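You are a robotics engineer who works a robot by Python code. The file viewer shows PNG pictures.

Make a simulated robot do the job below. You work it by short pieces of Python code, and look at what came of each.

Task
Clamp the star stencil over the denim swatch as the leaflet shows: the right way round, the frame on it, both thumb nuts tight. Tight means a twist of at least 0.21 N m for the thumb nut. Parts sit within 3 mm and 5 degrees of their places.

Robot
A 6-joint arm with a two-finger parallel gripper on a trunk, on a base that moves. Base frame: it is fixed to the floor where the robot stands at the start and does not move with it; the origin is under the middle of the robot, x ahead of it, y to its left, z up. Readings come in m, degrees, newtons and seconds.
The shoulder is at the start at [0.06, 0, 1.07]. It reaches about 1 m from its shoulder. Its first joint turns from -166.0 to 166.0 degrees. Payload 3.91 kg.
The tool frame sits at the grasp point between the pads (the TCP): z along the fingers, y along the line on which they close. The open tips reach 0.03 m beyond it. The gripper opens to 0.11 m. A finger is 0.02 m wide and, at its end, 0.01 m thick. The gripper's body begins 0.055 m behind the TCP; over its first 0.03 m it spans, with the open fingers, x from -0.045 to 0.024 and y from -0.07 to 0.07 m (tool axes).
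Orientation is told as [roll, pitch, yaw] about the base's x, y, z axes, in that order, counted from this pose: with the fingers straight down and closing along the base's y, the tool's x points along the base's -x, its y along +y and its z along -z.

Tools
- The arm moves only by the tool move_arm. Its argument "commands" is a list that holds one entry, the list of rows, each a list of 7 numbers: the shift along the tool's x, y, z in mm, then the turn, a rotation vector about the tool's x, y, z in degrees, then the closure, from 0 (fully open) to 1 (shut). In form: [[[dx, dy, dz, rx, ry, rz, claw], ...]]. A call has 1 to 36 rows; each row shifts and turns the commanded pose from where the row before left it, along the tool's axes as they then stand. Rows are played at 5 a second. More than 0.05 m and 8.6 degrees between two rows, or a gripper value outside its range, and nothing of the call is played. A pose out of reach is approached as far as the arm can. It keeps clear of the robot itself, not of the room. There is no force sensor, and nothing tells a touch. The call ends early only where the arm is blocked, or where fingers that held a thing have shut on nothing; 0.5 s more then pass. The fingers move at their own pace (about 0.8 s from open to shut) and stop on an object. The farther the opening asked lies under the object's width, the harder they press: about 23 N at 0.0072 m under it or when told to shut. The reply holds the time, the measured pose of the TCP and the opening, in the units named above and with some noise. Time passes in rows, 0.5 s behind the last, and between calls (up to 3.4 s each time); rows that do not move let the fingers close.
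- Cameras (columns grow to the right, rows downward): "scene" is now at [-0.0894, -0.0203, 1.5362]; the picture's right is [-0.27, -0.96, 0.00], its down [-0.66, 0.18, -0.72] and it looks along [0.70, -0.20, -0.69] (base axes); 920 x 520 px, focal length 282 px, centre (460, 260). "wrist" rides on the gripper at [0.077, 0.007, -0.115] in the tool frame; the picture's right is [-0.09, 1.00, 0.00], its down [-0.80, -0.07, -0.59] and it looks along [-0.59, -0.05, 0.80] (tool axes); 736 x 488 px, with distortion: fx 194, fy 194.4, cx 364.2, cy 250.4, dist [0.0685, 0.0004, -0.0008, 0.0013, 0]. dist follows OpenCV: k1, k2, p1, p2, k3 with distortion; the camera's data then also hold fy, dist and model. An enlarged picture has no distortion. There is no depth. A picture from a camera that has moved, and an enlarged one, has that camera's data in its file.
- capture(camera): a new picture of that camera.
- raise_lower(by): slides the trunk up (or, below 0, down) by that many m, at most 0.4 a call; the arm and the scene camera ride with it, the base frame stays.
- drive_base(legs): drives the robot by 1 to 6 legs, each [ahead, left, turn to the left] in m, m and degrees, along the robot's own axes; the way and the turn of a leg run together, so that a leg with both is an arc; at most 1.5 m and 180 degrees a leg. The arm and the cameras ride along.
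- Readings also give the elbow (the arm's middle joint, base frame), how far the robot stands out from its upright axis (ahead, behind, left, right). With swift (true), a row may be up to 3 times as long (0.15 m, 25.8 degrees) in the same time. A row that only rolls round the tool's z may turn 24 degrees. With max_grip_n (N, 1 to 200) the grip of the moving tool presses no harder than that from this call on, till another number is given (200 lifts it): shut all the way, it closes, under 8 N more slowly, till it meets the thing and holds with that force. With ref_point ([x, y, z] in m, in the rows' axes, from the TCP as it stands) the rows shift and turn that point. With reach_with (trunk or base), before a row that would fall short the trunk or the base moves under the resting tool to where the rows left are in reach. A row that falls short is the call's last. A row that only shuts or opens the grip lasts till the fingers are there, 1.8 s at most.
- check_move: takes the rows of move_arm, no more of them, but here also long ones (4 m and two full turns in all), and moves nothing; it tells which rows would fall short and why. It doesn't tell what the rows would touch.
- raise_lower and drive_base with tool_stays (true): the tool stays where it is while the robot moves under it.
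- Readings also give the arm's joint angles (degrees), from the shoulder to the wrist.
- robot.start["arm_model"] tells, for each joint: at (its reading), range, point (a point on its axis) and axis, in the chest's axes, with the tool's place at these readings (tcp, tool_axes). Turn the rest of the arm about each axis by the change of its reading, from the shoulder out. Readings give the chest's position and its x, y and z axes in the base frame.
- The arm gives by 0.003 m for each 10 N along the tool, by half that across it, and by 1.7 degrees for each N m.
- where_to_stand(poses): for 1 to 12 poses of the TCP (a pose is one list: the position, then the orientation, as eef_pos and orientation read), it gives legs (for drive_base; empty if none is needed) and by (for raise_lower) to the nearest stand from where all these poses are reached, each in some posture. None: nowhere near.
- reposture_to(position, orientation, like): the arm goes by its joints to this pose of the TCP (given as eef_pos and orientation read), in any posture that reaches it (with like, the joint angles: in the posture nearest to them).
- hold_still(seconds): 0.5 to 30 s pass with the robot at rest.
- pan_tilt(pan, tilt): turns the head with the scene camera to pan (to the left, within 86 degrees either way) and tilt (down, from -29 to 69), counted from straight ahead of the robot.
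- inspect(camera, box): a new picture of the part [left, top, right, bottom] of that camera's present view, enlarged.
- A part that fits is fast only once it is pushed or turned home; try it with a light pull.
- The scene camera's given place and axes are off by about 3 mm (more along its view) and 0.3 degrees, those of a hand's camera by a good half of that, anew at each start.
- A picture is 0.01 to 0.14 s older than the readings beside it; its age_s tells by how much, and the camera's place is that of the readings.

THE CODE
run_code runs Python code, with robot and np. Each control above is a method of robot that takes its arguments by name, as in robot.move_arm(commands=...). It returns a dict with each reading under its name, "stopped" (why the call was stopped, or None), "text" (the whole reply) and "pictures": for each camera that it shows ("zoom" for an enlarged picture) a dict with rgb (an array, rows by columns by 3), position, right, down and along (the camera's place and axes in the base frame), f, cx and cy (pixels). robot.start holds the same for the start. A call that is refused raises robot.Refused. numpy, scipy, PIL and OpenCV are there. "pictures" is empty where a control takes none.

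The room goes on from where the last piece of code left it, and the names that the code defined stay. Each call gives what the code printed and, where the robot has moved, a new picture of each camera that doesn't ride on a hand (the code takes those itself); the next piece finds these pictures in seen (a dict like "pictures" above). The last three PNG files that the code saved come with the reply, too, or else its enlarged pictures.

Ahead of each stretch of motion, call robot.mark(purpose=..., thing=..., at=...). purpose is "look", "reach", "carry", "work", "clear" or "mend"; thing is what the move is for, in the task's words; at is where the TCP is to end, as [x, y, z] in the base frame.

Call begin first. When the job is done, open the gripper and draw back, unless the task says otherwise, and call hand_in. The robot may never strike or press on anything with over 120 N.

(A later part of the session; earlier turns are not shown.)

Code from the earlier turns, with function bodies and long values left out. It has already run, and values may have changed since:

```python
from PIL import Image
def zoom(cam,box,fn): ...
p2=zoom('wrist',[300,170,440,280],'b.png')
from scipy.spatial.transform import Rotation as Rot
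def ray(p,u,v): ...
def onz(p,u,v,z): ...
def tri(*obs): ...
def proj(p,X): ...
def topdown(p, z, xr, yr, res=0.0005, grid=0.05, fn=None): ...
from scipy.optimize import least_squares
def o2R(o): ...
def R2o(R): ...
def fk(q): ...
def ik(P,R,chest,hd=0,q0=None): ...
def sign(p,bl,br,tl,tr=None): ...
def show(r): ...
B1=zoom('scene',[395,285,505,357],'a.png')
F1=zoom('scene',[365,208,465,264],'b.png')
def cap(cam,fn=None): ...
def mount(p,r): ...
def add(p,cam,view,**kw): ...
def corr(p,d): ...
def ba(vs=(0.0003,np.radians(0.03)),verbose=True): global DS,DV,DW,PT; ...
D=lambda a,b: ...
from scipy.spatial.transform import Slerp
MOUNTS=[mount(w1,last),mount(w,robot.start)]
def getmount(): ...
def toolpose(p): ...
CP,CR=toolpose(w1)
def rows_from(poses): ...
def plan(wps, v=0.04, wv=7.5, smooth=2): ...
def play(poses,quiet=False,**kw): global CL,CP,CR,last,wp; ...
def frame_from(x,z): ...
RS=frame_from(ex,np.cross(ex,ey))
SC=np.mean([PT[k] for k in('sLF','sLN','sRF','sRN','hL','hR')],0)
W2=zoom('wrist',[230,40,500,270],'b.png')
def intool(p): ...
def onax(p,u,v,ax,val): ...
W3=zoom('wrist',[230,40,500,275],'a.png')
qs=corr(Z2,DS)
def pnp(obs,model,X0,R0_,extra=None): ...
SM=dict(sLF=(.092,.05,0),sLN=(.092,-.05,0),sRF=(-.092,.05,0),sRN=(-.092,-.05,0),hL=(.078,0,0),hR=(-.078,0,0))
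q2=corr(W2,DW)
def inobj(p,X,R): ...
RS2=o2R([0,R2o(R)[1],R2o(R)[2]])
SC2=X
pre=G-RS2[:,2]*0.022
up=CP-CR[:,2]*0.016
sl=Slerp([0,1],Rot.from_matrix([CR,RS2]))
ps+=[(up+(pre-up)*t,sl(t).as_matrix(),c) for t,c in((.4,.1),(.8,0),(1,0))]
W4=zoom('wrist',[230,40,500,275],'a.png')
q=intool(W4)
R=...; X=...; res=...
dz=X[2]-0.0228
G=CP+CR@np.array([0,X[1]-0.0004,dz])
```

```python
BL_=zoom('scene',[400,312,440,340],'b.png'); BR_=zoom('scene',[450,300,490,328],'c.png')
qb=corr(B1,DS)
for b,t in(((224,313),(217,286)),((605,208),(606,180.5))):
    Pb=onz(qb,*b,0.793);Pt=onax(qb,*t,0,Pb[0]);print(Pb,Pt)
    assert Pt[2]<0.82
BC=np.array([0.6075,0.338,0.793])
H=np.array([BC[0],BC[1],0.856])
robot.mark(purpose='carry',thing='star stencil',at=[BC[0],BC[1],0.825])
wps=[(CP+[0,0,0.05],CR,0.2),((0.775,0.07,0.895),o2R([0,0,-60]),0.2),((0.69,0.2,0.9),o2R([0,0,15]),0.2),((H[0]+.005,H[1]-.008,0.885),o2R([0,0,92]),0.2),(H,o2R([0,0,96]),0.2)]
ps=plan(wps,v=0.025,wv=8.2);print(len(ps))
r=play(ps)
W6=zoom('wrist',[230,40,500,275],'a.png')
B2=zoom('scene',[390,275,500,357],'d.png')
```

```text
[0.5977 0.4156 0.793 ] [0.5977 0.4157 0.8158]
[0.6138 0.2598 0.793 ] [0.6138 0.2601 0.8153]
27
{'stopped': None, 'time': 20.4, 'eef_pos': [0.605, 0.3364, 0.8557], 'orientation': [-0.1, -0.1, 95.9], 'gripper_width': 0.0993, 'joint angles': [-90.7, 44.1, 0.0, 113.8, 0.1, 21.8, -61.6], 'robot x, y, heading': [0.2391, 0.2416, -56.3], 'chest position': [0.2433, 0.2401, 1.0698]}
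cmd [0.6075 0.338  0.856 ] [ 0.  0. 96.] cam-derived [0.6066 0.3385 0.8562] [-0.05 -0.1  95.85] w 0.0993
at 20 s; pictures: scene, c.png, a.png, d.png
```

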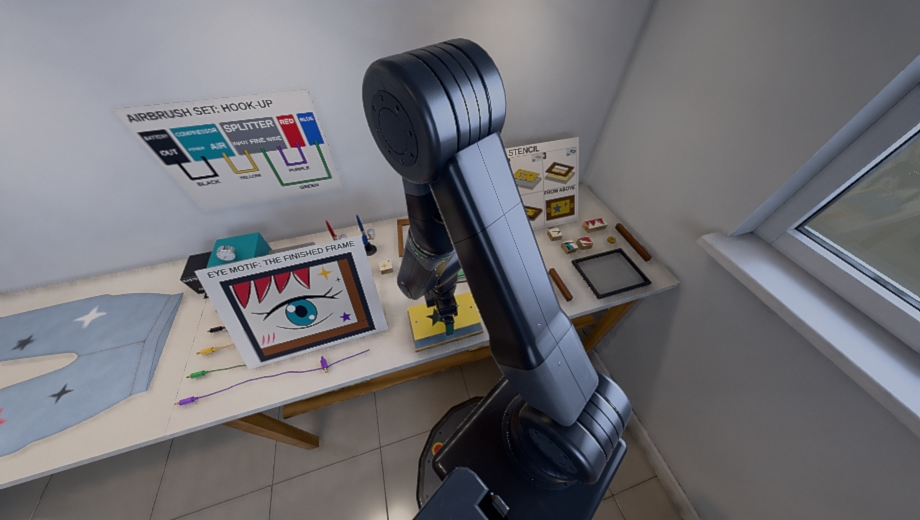

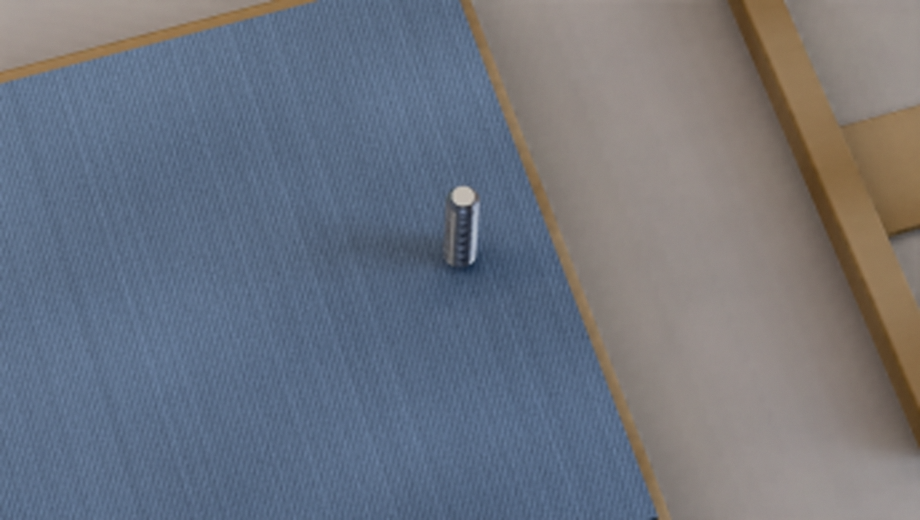

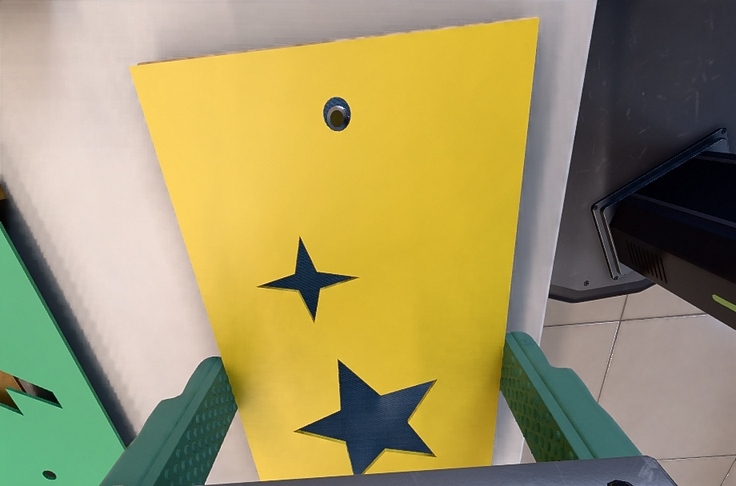

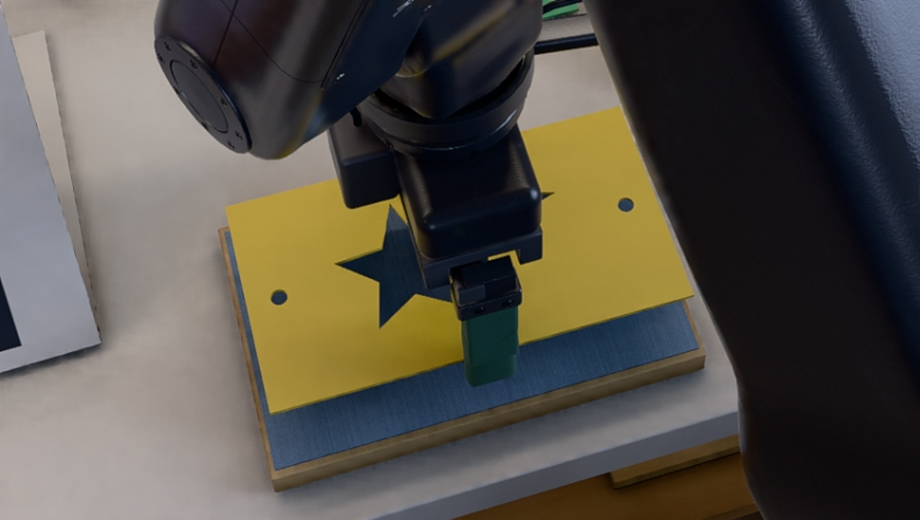

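```python
Z=zoom('wrist',[330,80,370,112],'a.png')
Z2=zoom('scene',[405,288,487,354],'b.png')
Image.fromarray(BL_['rgb']).save('c.png')
qb=corr(B2,DS)
for z in (0.831,0.833,0.835):
    a=onz(qb,279,297,z);b=onz(qb,626,204.5,z);print(z,a,b,np.linalg.norm(a-b),np.degrees(np.arctan2(*(a-b)[[1,0]])))
qb=corr(B1,DS)
a=onz(qb,217,286,.8155);b=onz(qb,606,180.5,.8155);print('studs',a,b,np.linalg.norm(a-b),np.degrees(np.arctan2(*(a-b)[[1,0]])))
qb=corr(p2,DW)
a=onz(qb,555.5,229,.8155);b=onz(qb,227.5,287,.8155);print('studs w0',a,b,np.linalg.norm(a-b),np.degrees(np.arctan2(*(a-b)[[1,0]])))
q=corr(W6,DW)
X,R,res=pnp([(q,n,uv,1) for n,uv in dict(sLF=(539,18.5),sLN=(130,67),hL=(337,114),a1=(300,235),a2=(359,277.5),a3=(314.5,322),a4=(256,287),b1=(338,358),b2=(437,378.5),b3=(436,457),b5=(293,431)).items()],SM,np.array([.607,.338,.83]),CR)
print(X,R2o(R),np.abs(res).max(),X+R@SM['hL'],X+R@SM['hR'])
print('stud',onz(q,337,117,.8155))
```

```text
0.831 [0.5975 0.4146 0.831 ] [0.613  0.2589 0.831 ] 0.1564899533760602 95.67654249085103
0.833 [0.5964 0.4145 0.833 ] [0.6119 0.2592 0.833 ] 0.15604092603504252 95.6765424908511
0.835 [0.5953 0.4144 0.835 ] [0.6107 0.2596 0.835 ] 0.1555918986940248 95.67654249085103
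studs [0.5978 0.4157 0.8155] [0.6136 0.2602 0.8155] 0.1563743099449928 95.79637146567244
studs w0 [0.598  0.4153 0.8155] [0.6143 0.2602 0.8155] 0.15592697937090902 96.0237156887979
[0.6064 0.338  0.8326] [ 0.1678 -0.3958 95.8169] 1.832208058571723 [0.6143 0.2604 0.8321] [0.5985 0.4156 0.8331]
stud [0.6152 0.2611 0.8155]
at 20 s; pictures: a.png, b.png, c.png
```

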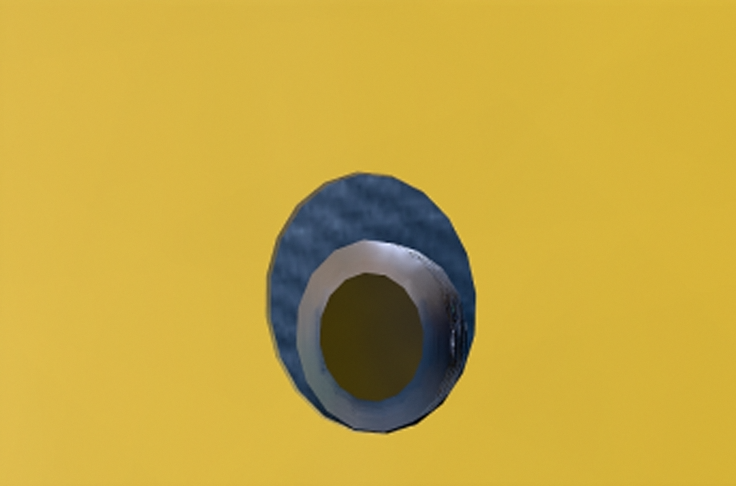

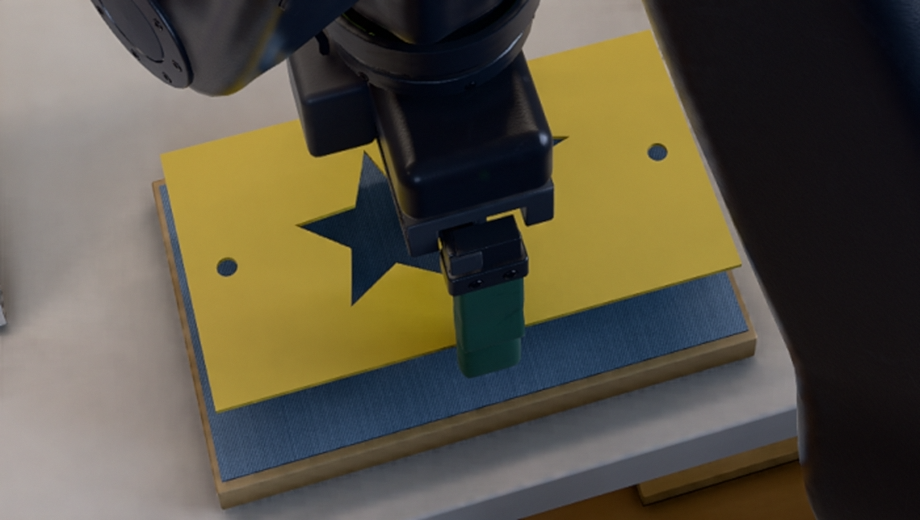

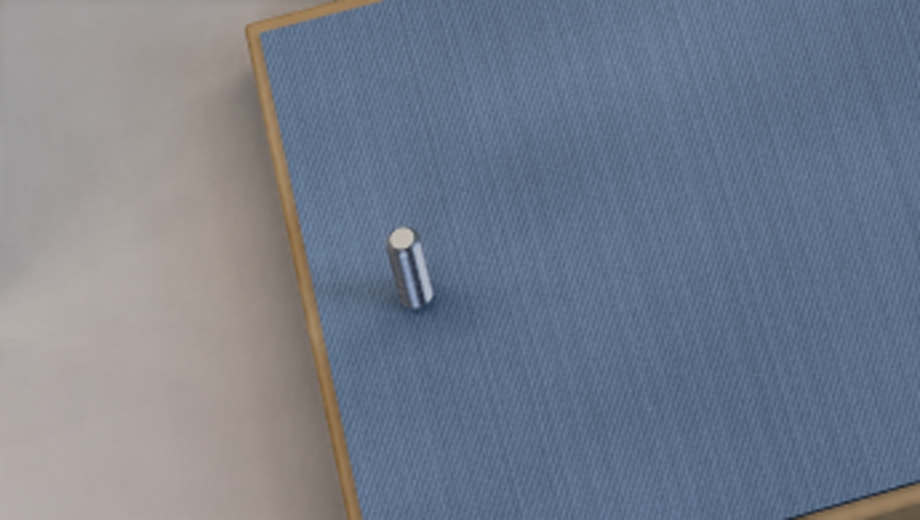

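```python
q=corr(Z,DW)
st=onz(q,371.5,336.5,.8155);ho=onz(q,370.5,302.5,.8321);print(st,ho,st-ho)
print('hole dia',np.linalg.norm(onz(q,265,300,.8321)-onz(q,476,300,.8321)),'stud',np.linalg.norm(onz(q,296,336,.8145)-onz(q,449,336,.8145)))
add(Z,'w','w6',tR=(371.5,336.5))
d=st-ho
P=CP+[d[0],d[1],-0.012]
r=play(plan([(P,o2R([0,0,96.12]),0.2)],v=0.007))
Z=zoom('wrist',[330,80,370,112],'a.png')
Z2=zoom('scene',[405,288,487,354],'b.png')
```

```text
[0.6152 0.2614 0.8155] [0.6142 0.2604 0.8321] [ 0.001   0.0011 -0.0166]
hole dia 0.007336913052188856 stud 0.006022381257482412
{'stopped': None, 'time': 21.4, 'eef_pos': [0.6071, 0.3372, 0.8432], 'orientation': [-0.1, -0.1, 95.9], 'gripper_width': 0.0993, 'joint angles': [-90.6, 46.2, 0.0, 113.2, 0.1, 20.3, -61.6], 'robot x, y, heading': [0.2391, 0.2416, -56.3], 'chest position': [0.2434, 0.2401, 1.0698]}
cmd [0.6085 0.3391 0.844 ] [ 0.    0.   96.12] cam-derived [0.6079 0.3392 0.8435] [-0.03  0.01 95.97] w 0.0993
at 21 s; pictures: scene, a.png, b.png
```

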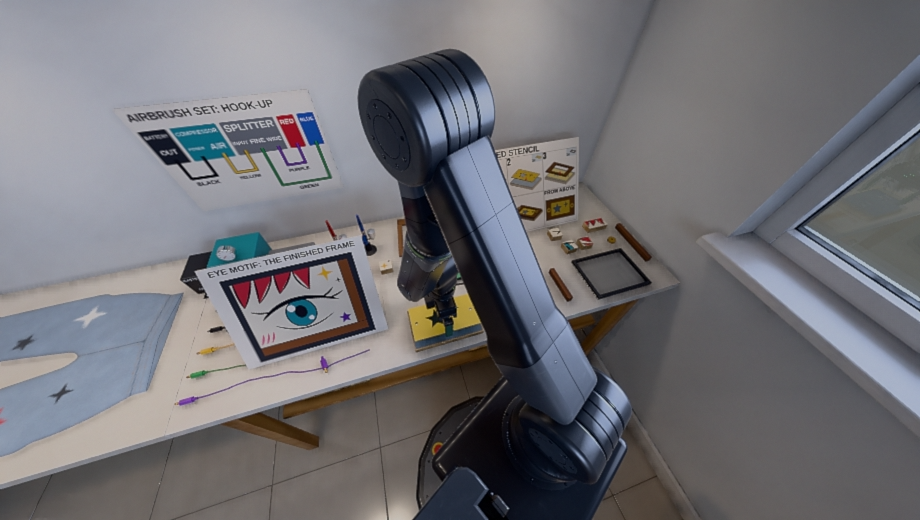

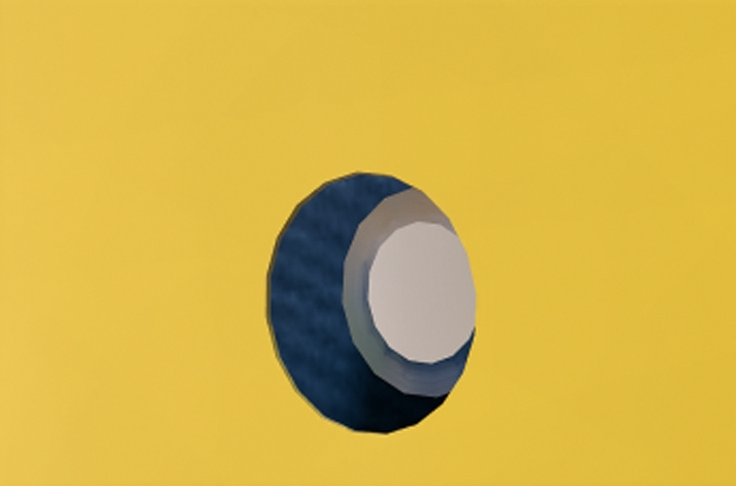

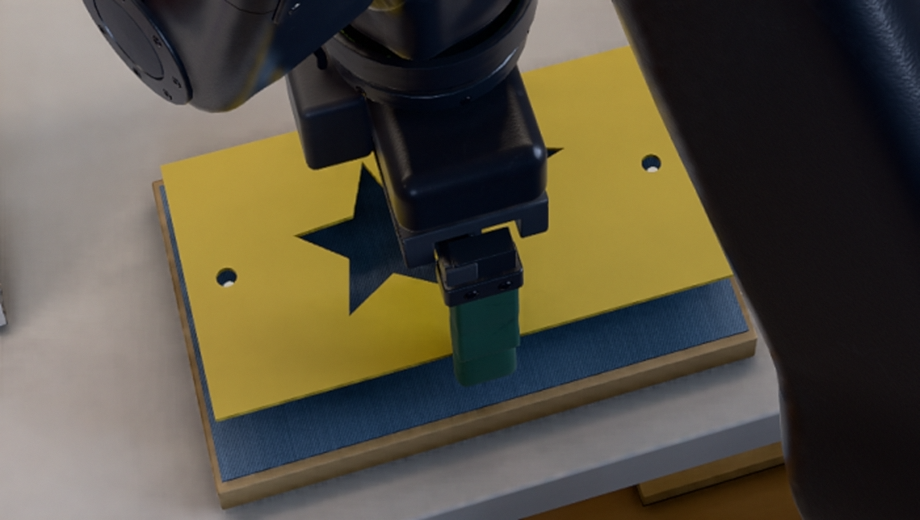

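```python
q=corr(Z,DW)
st=onz(q,425,292,.8155);ho=onz(q,370.5,302.5,.8196);print(st,ho,st-ho)
Za=zoom('scene',[408,316,424,328],'a.png'); Zb=zoom('scene',[462,302,478,314],'b.png')
Zc=zoom('wrist',[330,80,370,112],'c.png');print(Zc['position'],Z['position'])
for nm,p,uv in(('L',BL_,(402,238.5)),('R',BR_,(462.5,196))):
    X=onz(corr(p,DS),*uv,.8155);print(nm,X,proj(corr(Za if nm=='L' else Zb,DS),X))
```

```text
[0.6141 0.2608 0.8155] [0.6158 0.2612 0.8196] [-0.0017 -0.0003 -0.0041]
[0.6089 0.2617 0.9587] [0.6089 0.2617 0.9587]
L [0.5978 0.4158 0.8155] [[471.8764 299.324 ]]
R [0.6138 0.2604 0.8155] [[467.8795 289.5789]]
at 21 s; pictures: a.png, b.png, c.png
```

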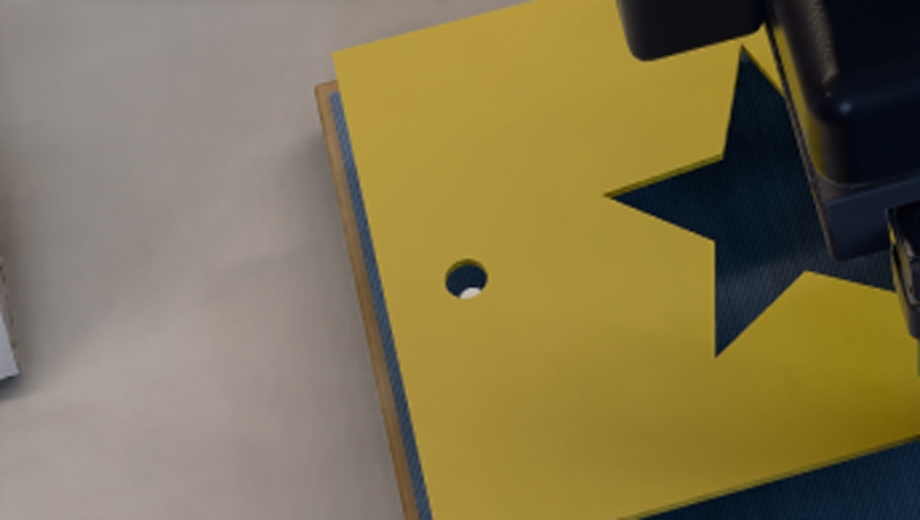

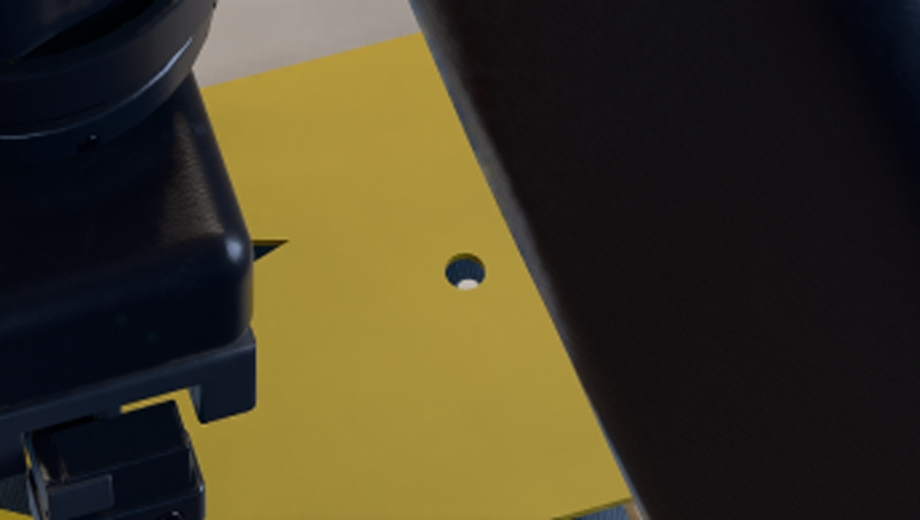

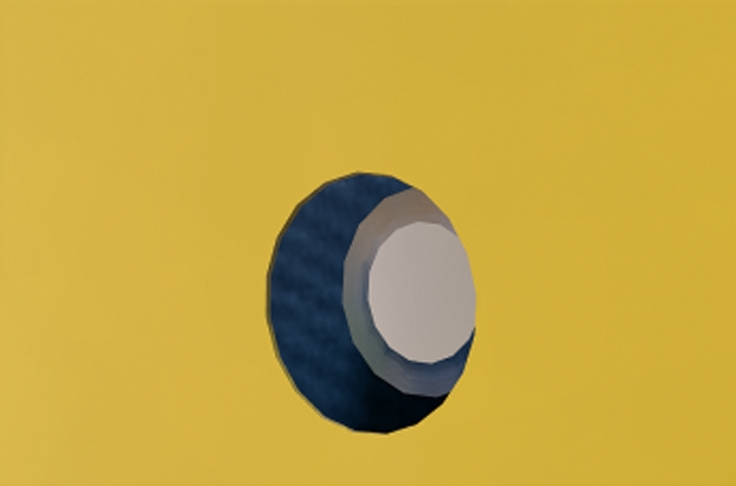

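```python
a=onz(corr(Za,DS),466,278.5,.8206);b=onz(corr(Zb,DS),465,271.5,.8196);print(a,b,np.degrees(np.arctan2(*(a-b)[[1,0]])))
print(onz(corr(Za,DS),471,299,.8155),onz(corr(Zb,DS),467.5,289.5,.8155))
qb=corr(B2,DS);print(onz(qb,279,297,.8331),onz(qb,626,204.5,.8321))
print('base corner',onz(corr(B1,DS),146,191,.792),onz(corr(BL_,DS),246,26,.792),onz(qb,219,229,.792),onz(corr(Za,DS),315,86,.792))
for m in MOUNTS: print((m[0]*1e3).round(1),Rot.from_matrix(m[1]@getmount()[1].T).as_rotvec(degrees=True).round(2))
```

```text
[0.5992 0.4161 0.8206] [0.6152 0.2608 0.8196] 95.88825146561084
[0.5978 0.4159 0.8155] [0.6138 0.2605 0.8155]
[0.5964 0.4145 0.8331] [0.6124 0.2591 0.8321]
base corner [0.658  0.4414 0.792 ] [0.6583 0.4412 0.792 ] [0.6586 0.4409 0.792 ] [0.6586 0.4413 0.792 ]
[  79.6    8.1 -116.3] [ 0.07 -0.02  0.04]
[  76.     7.5 -115.2] [-0.15  0.1   0.01]
[  78.2    7.5 -115.1] [0.16 0.05 0.03]
[  78.6    8.8 -115.2] [ 0.02 -0.01 -0.06]
[  78.1    6.8 -115.1] [-0.06 -0.02 -0.05]
[  78.6    7.1 -115.6] [ 0.1  -0.07 -0.  ]
[  78.7    6.9 -115.6] [-0.02 -0.13  0.04]
[  75.4    5.3 -115.7] [-0.04 -0.01  0.06]
[  75.1    5.8 -115.6] [-0.07  0.11 -0.07]
at 21 s; pictures: none, as the robot has not moved
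```

```python
P=CP+[-0.0014,-0.0003,-0.0015]
r=play([(P,CR,0.2)])
Z=zoom('wrist',[330,80,370,112],'a.png')
Z2=zoom('scene',[405,295,487,335],'b.png')
```

```text
{'stopped': None, 'time': 21.9, 'eef_pos': [0.6057, 0.3393, 0.8426], 'orientation': [-0.2, -0.1, 95.9], 'gripper_width': 0.0993, 'joint angles': [-90.8, 46.2, 0.0, 113.5, 0.0, 20.0, -61.4], 'robot x, y, heading': [0.2391, 0.2416, -56.3], 'chest position': [0.2433, 0.2401, 1.0698]}
cmd [0.6071 0.3388 0.8425] [ 0.    0.   96.12] cam-derived [0.6054 0.3385 0.8422] [-0.16 -0.03 95.87] w 0.0993
at 22 s; pictures: scene, a.png, b.png
```

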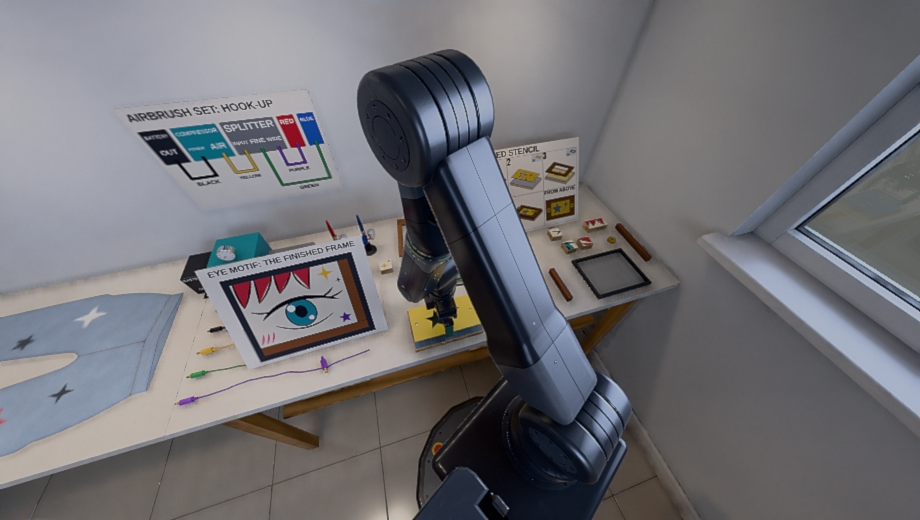

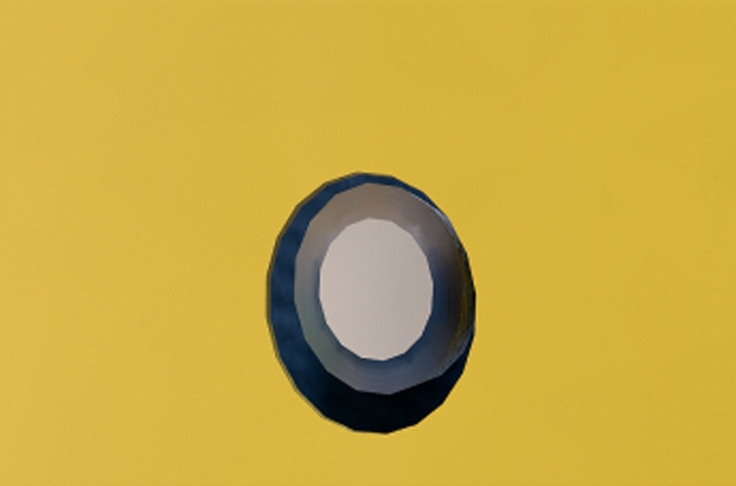

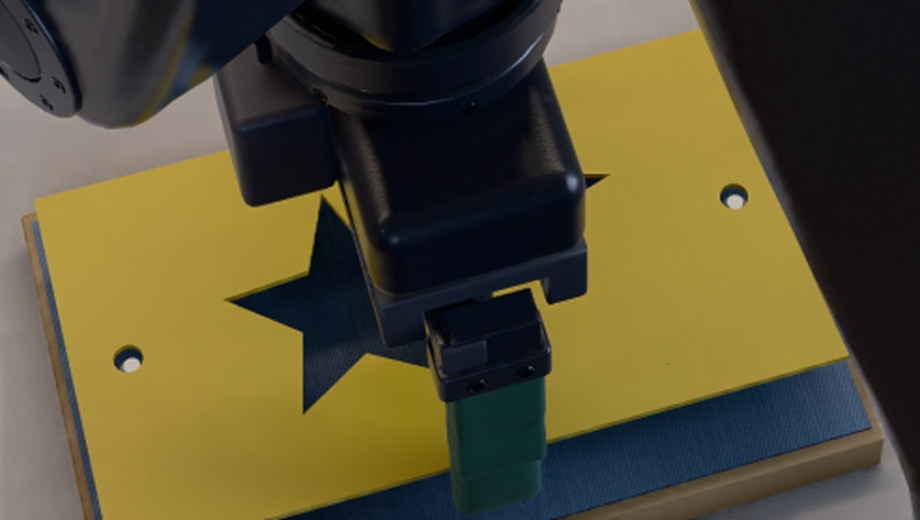

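```python
P0=CP.copy()
ps=[(P0+[-0.0003,-0.0003,-dz],CR,0.2) for dz in (0.002,0.0045,0.008,0.012,0.0155,0.0178)]
r=play(ps)
Z=zoom('wrist',[230,40,500,275],'a.png')
Z2=zoom('scene',[400,290,490,354],'b.png')
Z3=zoom('wrist',[330,80,370,112],'c.png')
```

```text
{'stopped': None, 'time': 23.3, 'eef_pos': [0.6055, 0.3385, 0.8261], 'orientation': [-0.2, -0.1, 95.9], 'gripper_width': 0.0993, 'joint angles': [-90.8, 49.0, 0.0, 113.2, 0.0, 17.4, -61.3], 'robot x, y, heading': [0.2392, 0.2416, -56.3], 'chest position': [0.2432, 0.2402, 1.0699]}
cmd [0.6068 0.3385 0.8247] [ 0.    0.   96.12] cam-derived [0.6081 0.3386 0.8259] [-0.22  0.01 95.76] w 0.0993
at 23 s; pictures: scene, a.png, b.png, c.png
```

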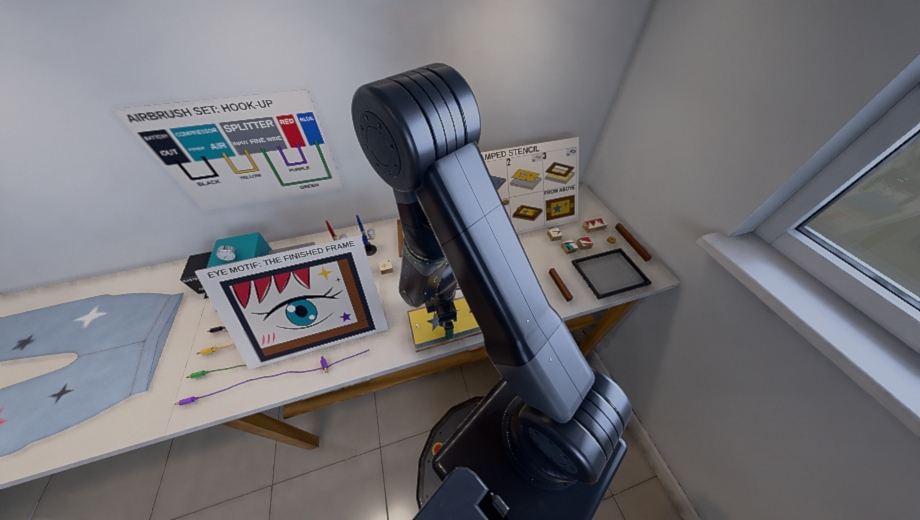

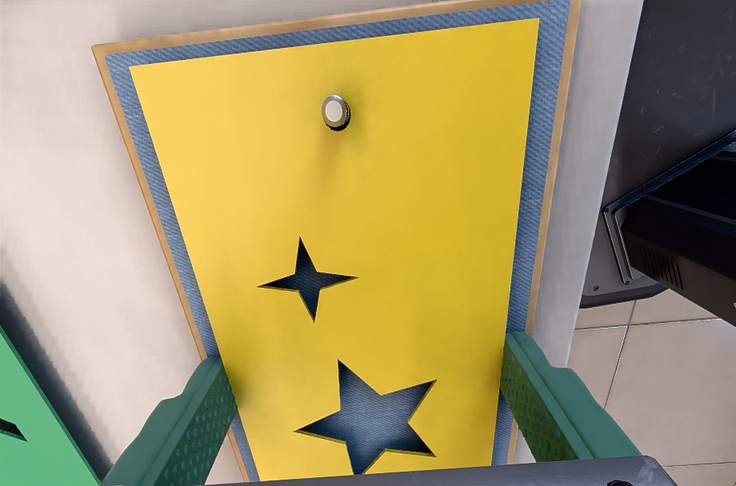

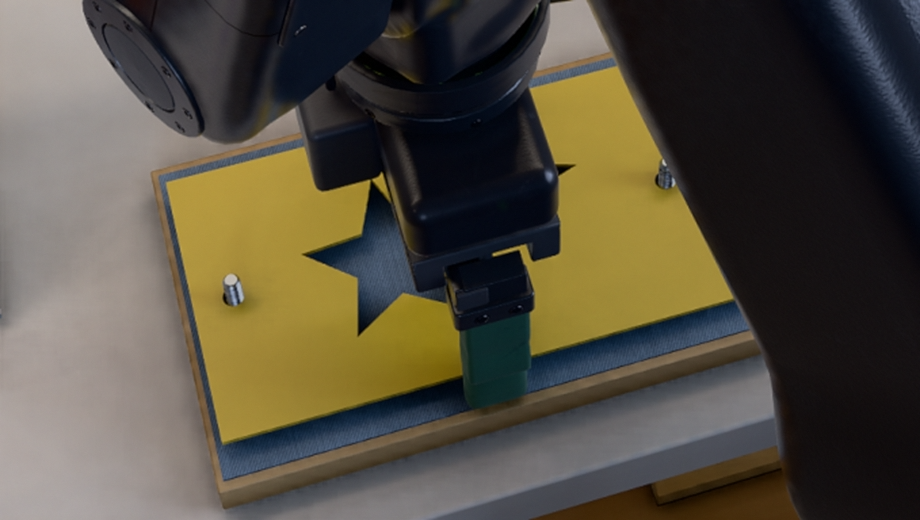

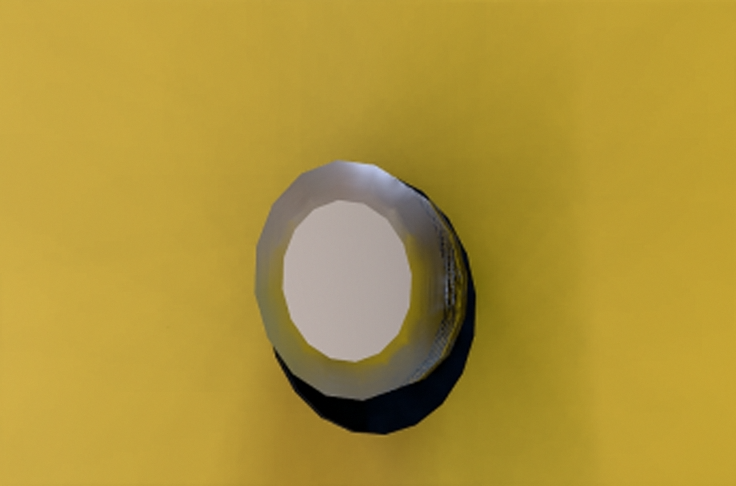

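```python
STUD_CMD=(CP.copy(),CR.copy())
add(Z,'w','w9',bRF=(91,45)); add(Z3,'w','w9',tR=(347,280.5))
qf=corr(F1,DS)
fp={k:onz(qf,*uv,0.787) for k,uv in dict(LF=(291,109),RF=(561,79),RN=(611,406),LN=(308,446),hF=(429.5,119),hN=(457,394.5),wLF=(337,157),wRF=(527,135),wRN=(555,351),wLN=(352,376)).items()}
for k,v in fp.items(): print(k,v)
print(np.linalg.norm(fp['hF']-fp['hN']))
fy=np.degrees(np.arctan2(*(fp['hF']-fp['hN'])[[1,0]]));print(fy)
FG=(fp['RF']+fp['RN']+fp['wRF']+fp['wRN'])/4;print(FG)
robot.mark(purpose='clear',thing='star stencil',at=(CP+[0,0,0.05]).tolist())
r=play([(CP,CR,0.0)])
Z2=zoom('scene',[400,290,490,354],'b.png')
Z=zoom('wrist',[230,40,500,275],'a.png')
```

```text
LF [1.0708 0.4486 0.787 ]
RF [1.0678 0.3351 0.787 ]
RN [0.88   0.3386 0.787 ]
LN [0.882  0.4526 0.787 ]
hF [1.0535 0.3921 0.787 ]
hN [0.8971 0.3954 0.787 ]
wLF [1.0377 0.4316 0.787 ]
wRF [1.0359 0.3531 0.787 ]
wRN [0.9123 0.3561 0.787 ]
wLN [0.9143 0.434  0.787 ]
0.15645368459492026
-1.2185461825194088
[0.974  0.3457 0.787 ]
{'stopped': None, 'time': 24.1, 'eef_pos': [0.605, 0.3383, 0.8259], 'orientation': [0.0, 0.0, 96.3], 'gripper_width': 0.11, 'joint angles': [-90.8, 49.1, 0.0, 113.2, 0.1, 17.7, -61.9], 'robot x, y, heading': [0.2391, 0.2415, -56.3], 'chest position': [0.2432, 0.2401, 1.0698]}
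cmd [0.6068 0.3385 0.8247] [ 0.    0.   96.12] cam-derived [0.6055 0.3392 0.8266] [ 0.05  0.06 96.28] w 0.11
at 24 s; pictures: scene, b.png, a.png
```

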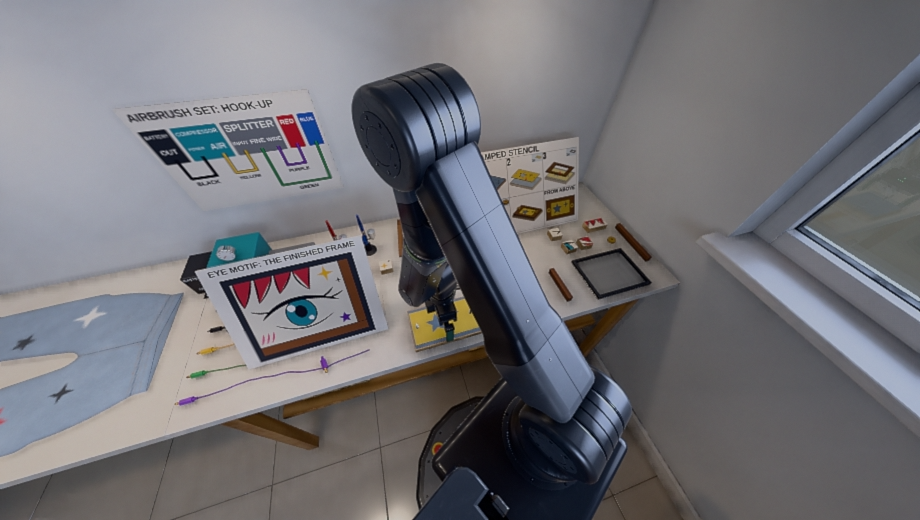

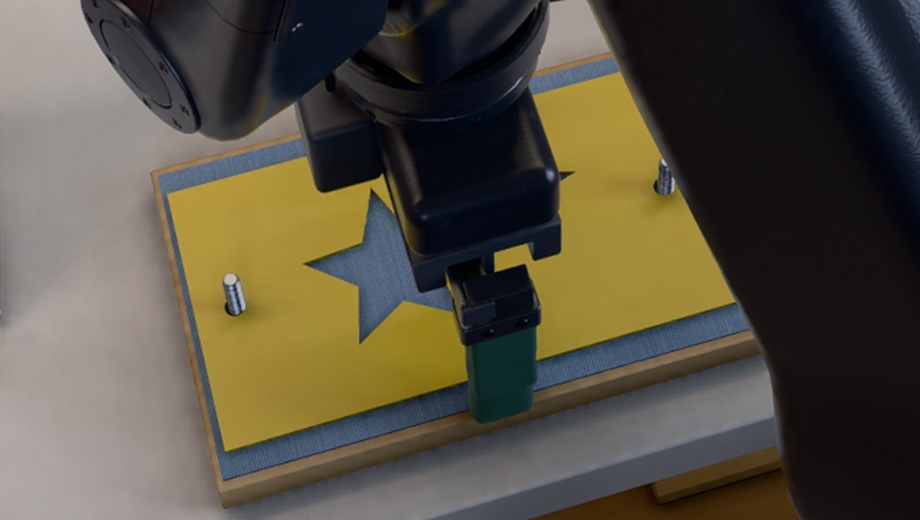

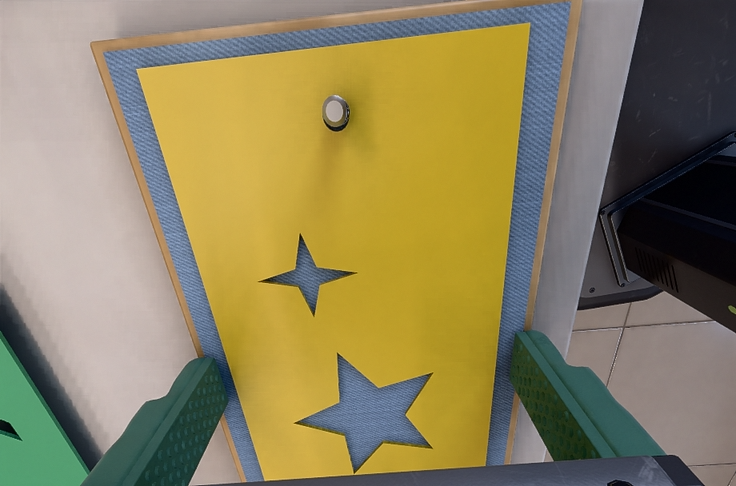

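```python
W10=Z
q=intool(Z)
ob10=dict(sLF=(530,23),sLN=(137,69),a1=(301,233),a2=(357,272.5),a3=(314.5,317),a4=(258,282),b1=(338,351),b2=(433,372),b3=(433,448),b4=(354,475),b5=(294,423))
X,R,res=pnp([(q,n,uv,1) for n,uv in ob10.items()],SM,np.array([0,0,.03]),np.eye(3))
print(X,Rot.from_matrix(R).as_rotvec(degrees=True),np.abs(res).max())
RF=o2R([0,0,-1.2]); pre=np.array([FG[0],FG[1],0.85])
wps=[(CP+[0,0,0.05],CR,0.0),((0.68,0.33,0.9),o2R([0,0,70]),0.2),((0.95,FG[1],0.895),RF,0.5),(pre,RF,0.5)]
ps=plan(wps,v=0.035,wv=8.2);print(len(ps))
print(robot.check_move(commands=[rows_from(ps)])['text'])
robot.mark(purpose='reach',thing='frame',at=[FG[0],FG[1],0.812])
r=play(ps)
cap('wrist','a.png')
WF=zoom('wrist',[290,20,560,275],'b.png')
F2=zoom('scene',[375,205,465,264],'c.png')
```

```text
[ 0.0003 -0.0005  0.0292] [-0.1544 -0.0023  0.0556] 1.2538508610072086
16
every row is in reach
{'stopped': None, 'time': 28.5, 'eef_pos': [0.9736, 0.3451, 0.8506], 'orientation': [-0.1, 0.0, -1.4], 'gripper_width': 0.055, 'joint angles': [-74.1, 73.1, 0.0, 39.9, 0.0, 66.9, 19.1], 'robot x, y, heading': [0.2391, 0.2416, -56.3], 'chest position': [0.2455, 0.2403, 1.0699]}
cmd [0.974  0.3457 0.85  ] [ 0.   0.  -1.2] cam-derived [0.9739 0.3452 0.8501] [-0.09 -0.07 -1.32] w 0.055
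at 29 s; pictures: scene, a.png, b.png, c.png
```

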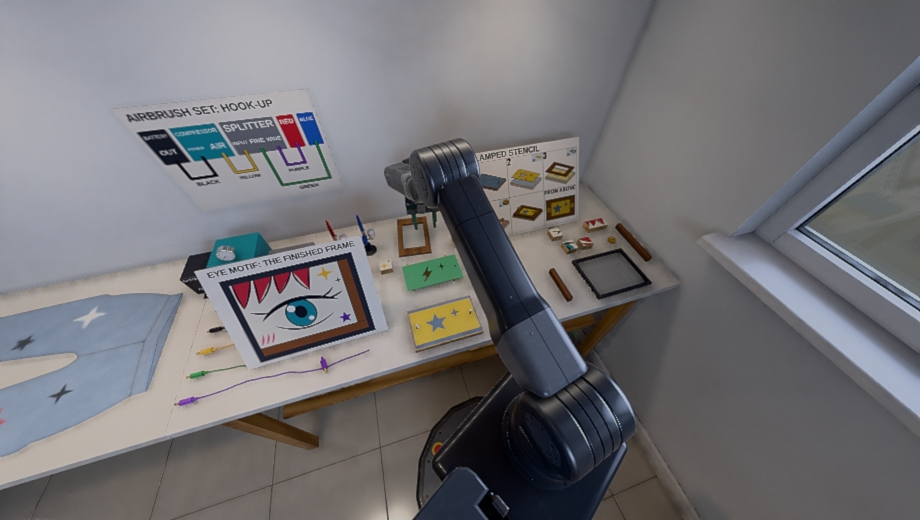

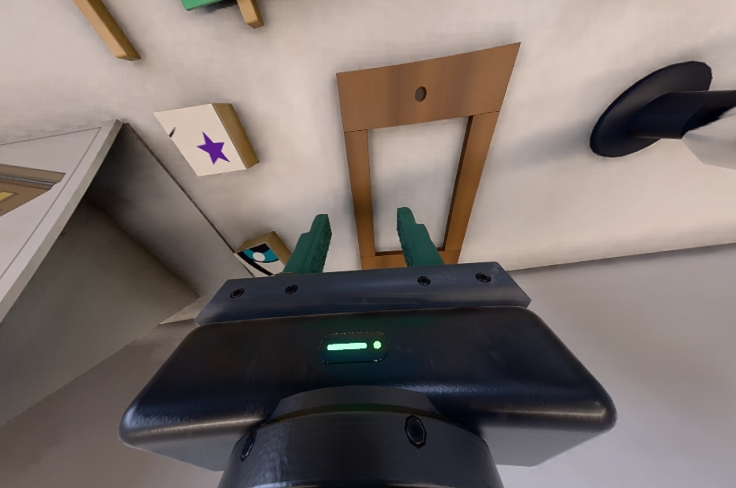

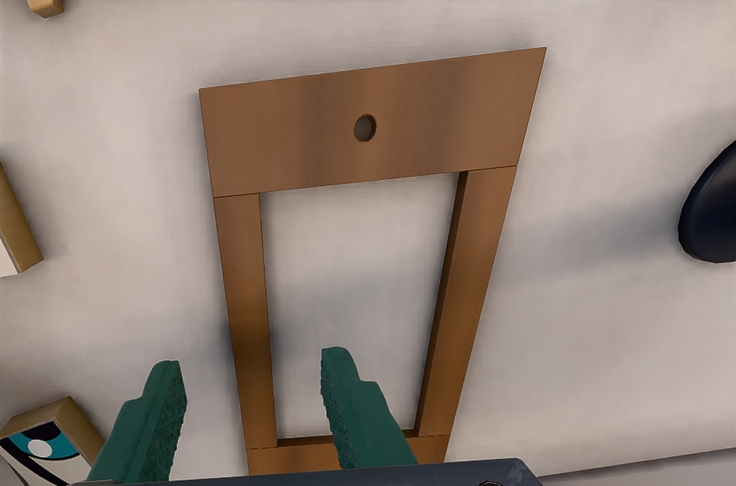

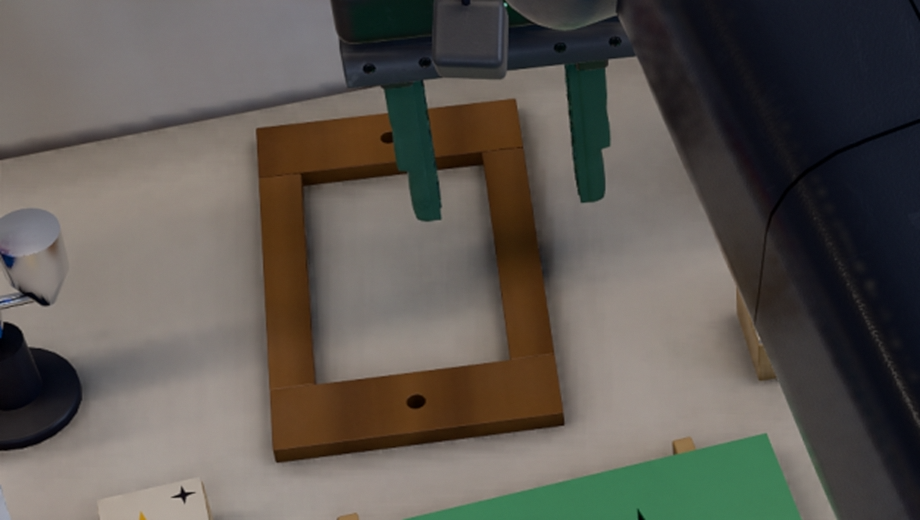

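```python
FM=dict(RN=(.094,-.057,0),LN=(.094,.057,0),RF=(-.094,-.057,0),LF=(-.094,.057,0),hN=(.078,0,0),hF=(-.078,0,0),wRN=(.062,-.039,0),wLN=(.062,.039,0),wRF=(-.062,-.039,0),wLF=(-.062,.039,0),jRN=(.062,-.057,0),jLN=(.062,.057,0),jLF=(-.062,.057,0),jRF=(-.062,-.057,0))
q=intool(WF)
obF=dict(RN=(199,89),LN=(546.5,47),hN=(365,128),wRN=(259.5,193),wLN=(468,171),wRF=(277,446.5),wLF=(418,437),jRN=(213.5,198),jLN=(517,165.5),jLF=(450.5,434.5))
X,R,res=pnp([(q,n,uv,1) for n,uv in obF.items()],FM,np.array([0,0.048,.06]),np.eye(3))
print(X,Rot.from_matrix(R).as_rotvec(degrees=True),res.round(1))
qo=inobj(q,X,R)
print('thickness',onax(qo,459,175,1,.039),onax(qo,414,429,0,-.062),onax(qo,278,438,0,-.062))
Xs,Rs,res=pnp([(qf,n,uv,1) for n,uv in dict(LF=(291,109),RF=(561,79),RN=(611,406),LN=(308,446),hF=(429.5,119),hN=(457,394.5),wLF=(337,157),wRF=(527,135),wRN=(555,351),wLN=(352,376)).items()],FM,np.array([.975,.39,.787]),RF)
print(Xs,R2o(Rs),res.round(1));qo=inobj(qf,Xs,Rs);print(onax(qo,311,458,0,.094),onax(qo,610,419,0,.094))
XF,RFt=X,R
```

```text
[-0.0009  0.0478  0.0636] [-0.032  -0.1305 -0.1726] [-0.1 -0.1  0.1  0.1  0.2  0.9 -0.  -0.3 -0.4 -0.2  0.5  0.2 -0.3 -0.2
 -0.4 -0.4  0.3  0.1  0.3 -0. ]
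thickness [0.0603 0.039  0.0069] [-0.062   0.0393  0.0075] [-0.062  -0.0383  0.0082]
[0.9754 0.3937 0.7867] [ 0.0962 -0.0594 -1.1911] [-0.3  0.6  0.6 -0.2 -0.2  0.4 -0.2 -0.7  0.   0.5  0.2 -0.1  0.4 -0.6
 -0.9 -0.5  0.3  0.   0.1  0.6]
[0.094  0.057  0.0074] [ 0.094  -0.0561  0.0072]
at 29 s; pictures: none, as the robot has not moved
```

```python
G=CP+CR@np.array([XF[0],XF[1]-0.048+0.0003,0.0397])
r=play(plan([(G,o2R([0,0,-1.1]),0.6)],v=0.016))
WF2=zoom('wrist',[290,20,560,275],'b.png')
F2=zoom('scene',[385,210,455,260],'c.png')
```

```text
{'stopped': None, 'time': 29.8, 'eef_pos': [0.9748, 0.3453, 0.8112], 'orientation': [0.0, 0.1, -1.4], 'gripper_width': 0.044, 'joint angles': [-74.0, 76.6, 0.0, 38.8, 0.0, 64.5, 19.1], 'robot x, y, heading': [0.2392, 0.2416, -56.3], 'chest position': [0.2456, 0.2403, 1.0699]}
cmd [0.9749 0.3459 0.8103] [ 0.   0.  -1.1] cam-derived [0.975  0.3462 0.8117] [ 0.01  0.11 -1.27] w 0.044
at 30 s; pictures: scene, b.png, c.png
```

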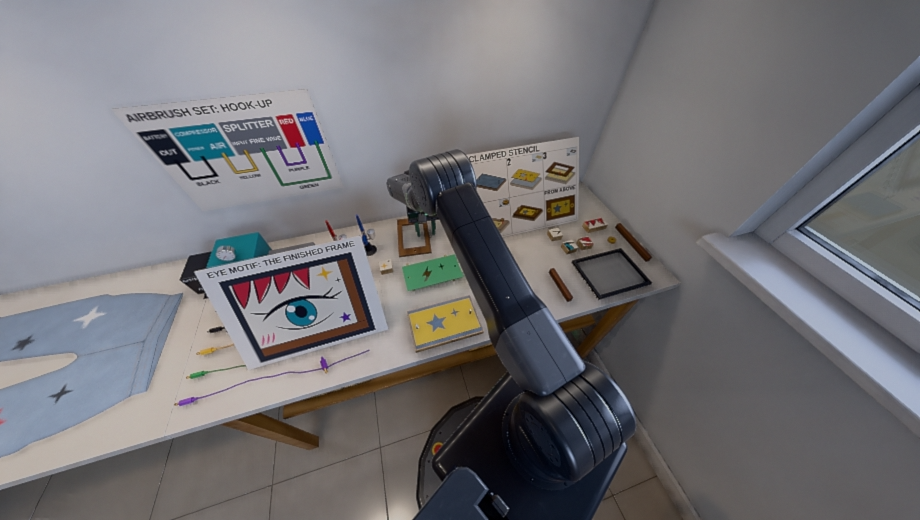

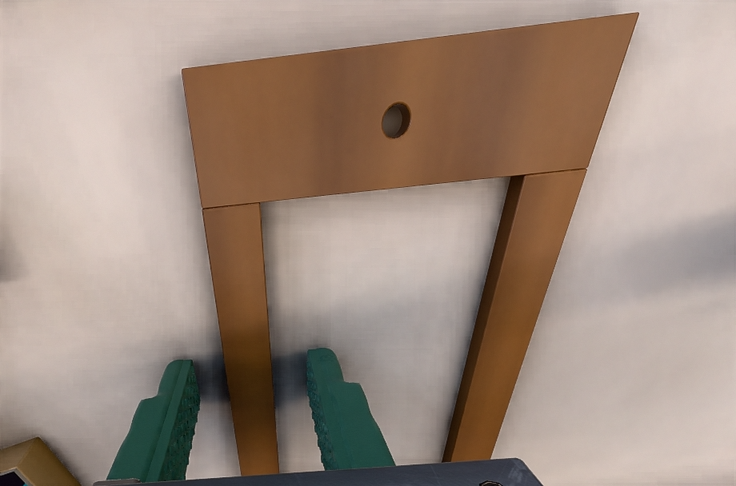

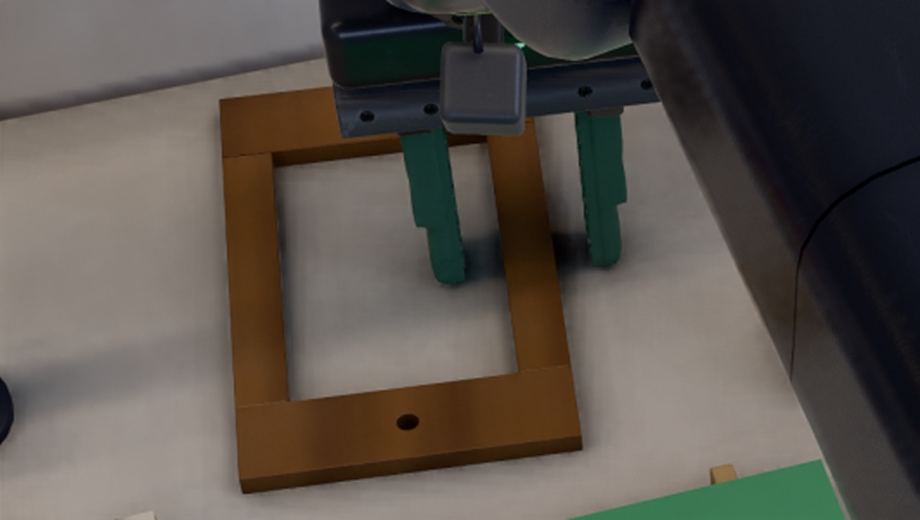

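```python
q=intool(WF2)
X,R,res=pnp([(q,n,uv,1) for n,uv in dict(RN=(181.5,68.5),LN=(639,12.5),hN=(396,120),wRN=(260,202.5),wLN=(525,175),jRN=(202,208.5),jLN=(587,168.5)).items()],FM,np.array([0,0.048,.03]),np.eye(3))
print(X,Rot.from_matrix(R).as_rotvec(degrees=True),np.abs(res).max())
r=play([(CP,CR,1.0)],max_grip_n=200)
assert 0.013<r['gripper_width']<0.021
robot.mark(purpose='carry',thing='frame',at=[0.6545,0.3435,0.828])
r=play(plan([(CP+[-0.004,0,0.045],CR,1.0)],v=0.016))
WF3=zoom('wrist',[290,20,560,275],'b.png')
F2=zoom('scene',[385,200,455,250],'c.png')
```

```text
[0.0001 0.0478 0.0241] [ 0.2687 -0.6833 -0.1617] 1.1456273396304937
{'stopped': None, 'time': 30.7, 'eef_pos': [0.9741, 0.3447, 0.8111], 'orientation': [-0.1, -0.2, -1.3], 'gripper_width': 0.017, 'joint angles': [-74.1, 76.4, 0.0, 39.4, -0.2, 63.9, 19.2], 'robot x, y, heading': [0.2391, 0.2416, -56.3], 'chest position': [0.2456, 0.2403, 1.0698]}
cmd [0.9749 0.3459 0.8103] [ 0.   0.  -1.1] cam-derived [0.9734 0.3454 0.8121] [-0.11 -0.19 -1.32] w 0.017
{'stopped': None, 'time': 31.9, 'eef_pos': [0.9693, 0.3453, 0.8571], 'orientation': [-0.2, -0.2, -1.3], 'gripper_width': 0.017, 'joint angles': [-74.3, 71.9, 0.0, 41.3, -0.3, 66.5, 19.4], 'robot x, y, heading': [0.2391, 0.2416, -56.3], 'chest position': [0.2456, 0.2403, 1.0698]}
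cmd [0.9709 0.3459 0.8553] [ 0.   0.  -1.1] cam-derived [0.9695 0.3449 0.8559] [-0.24 -0.14 -1.28] w 0.017
at 32 s; pictures: scene, b.png, c.png
```

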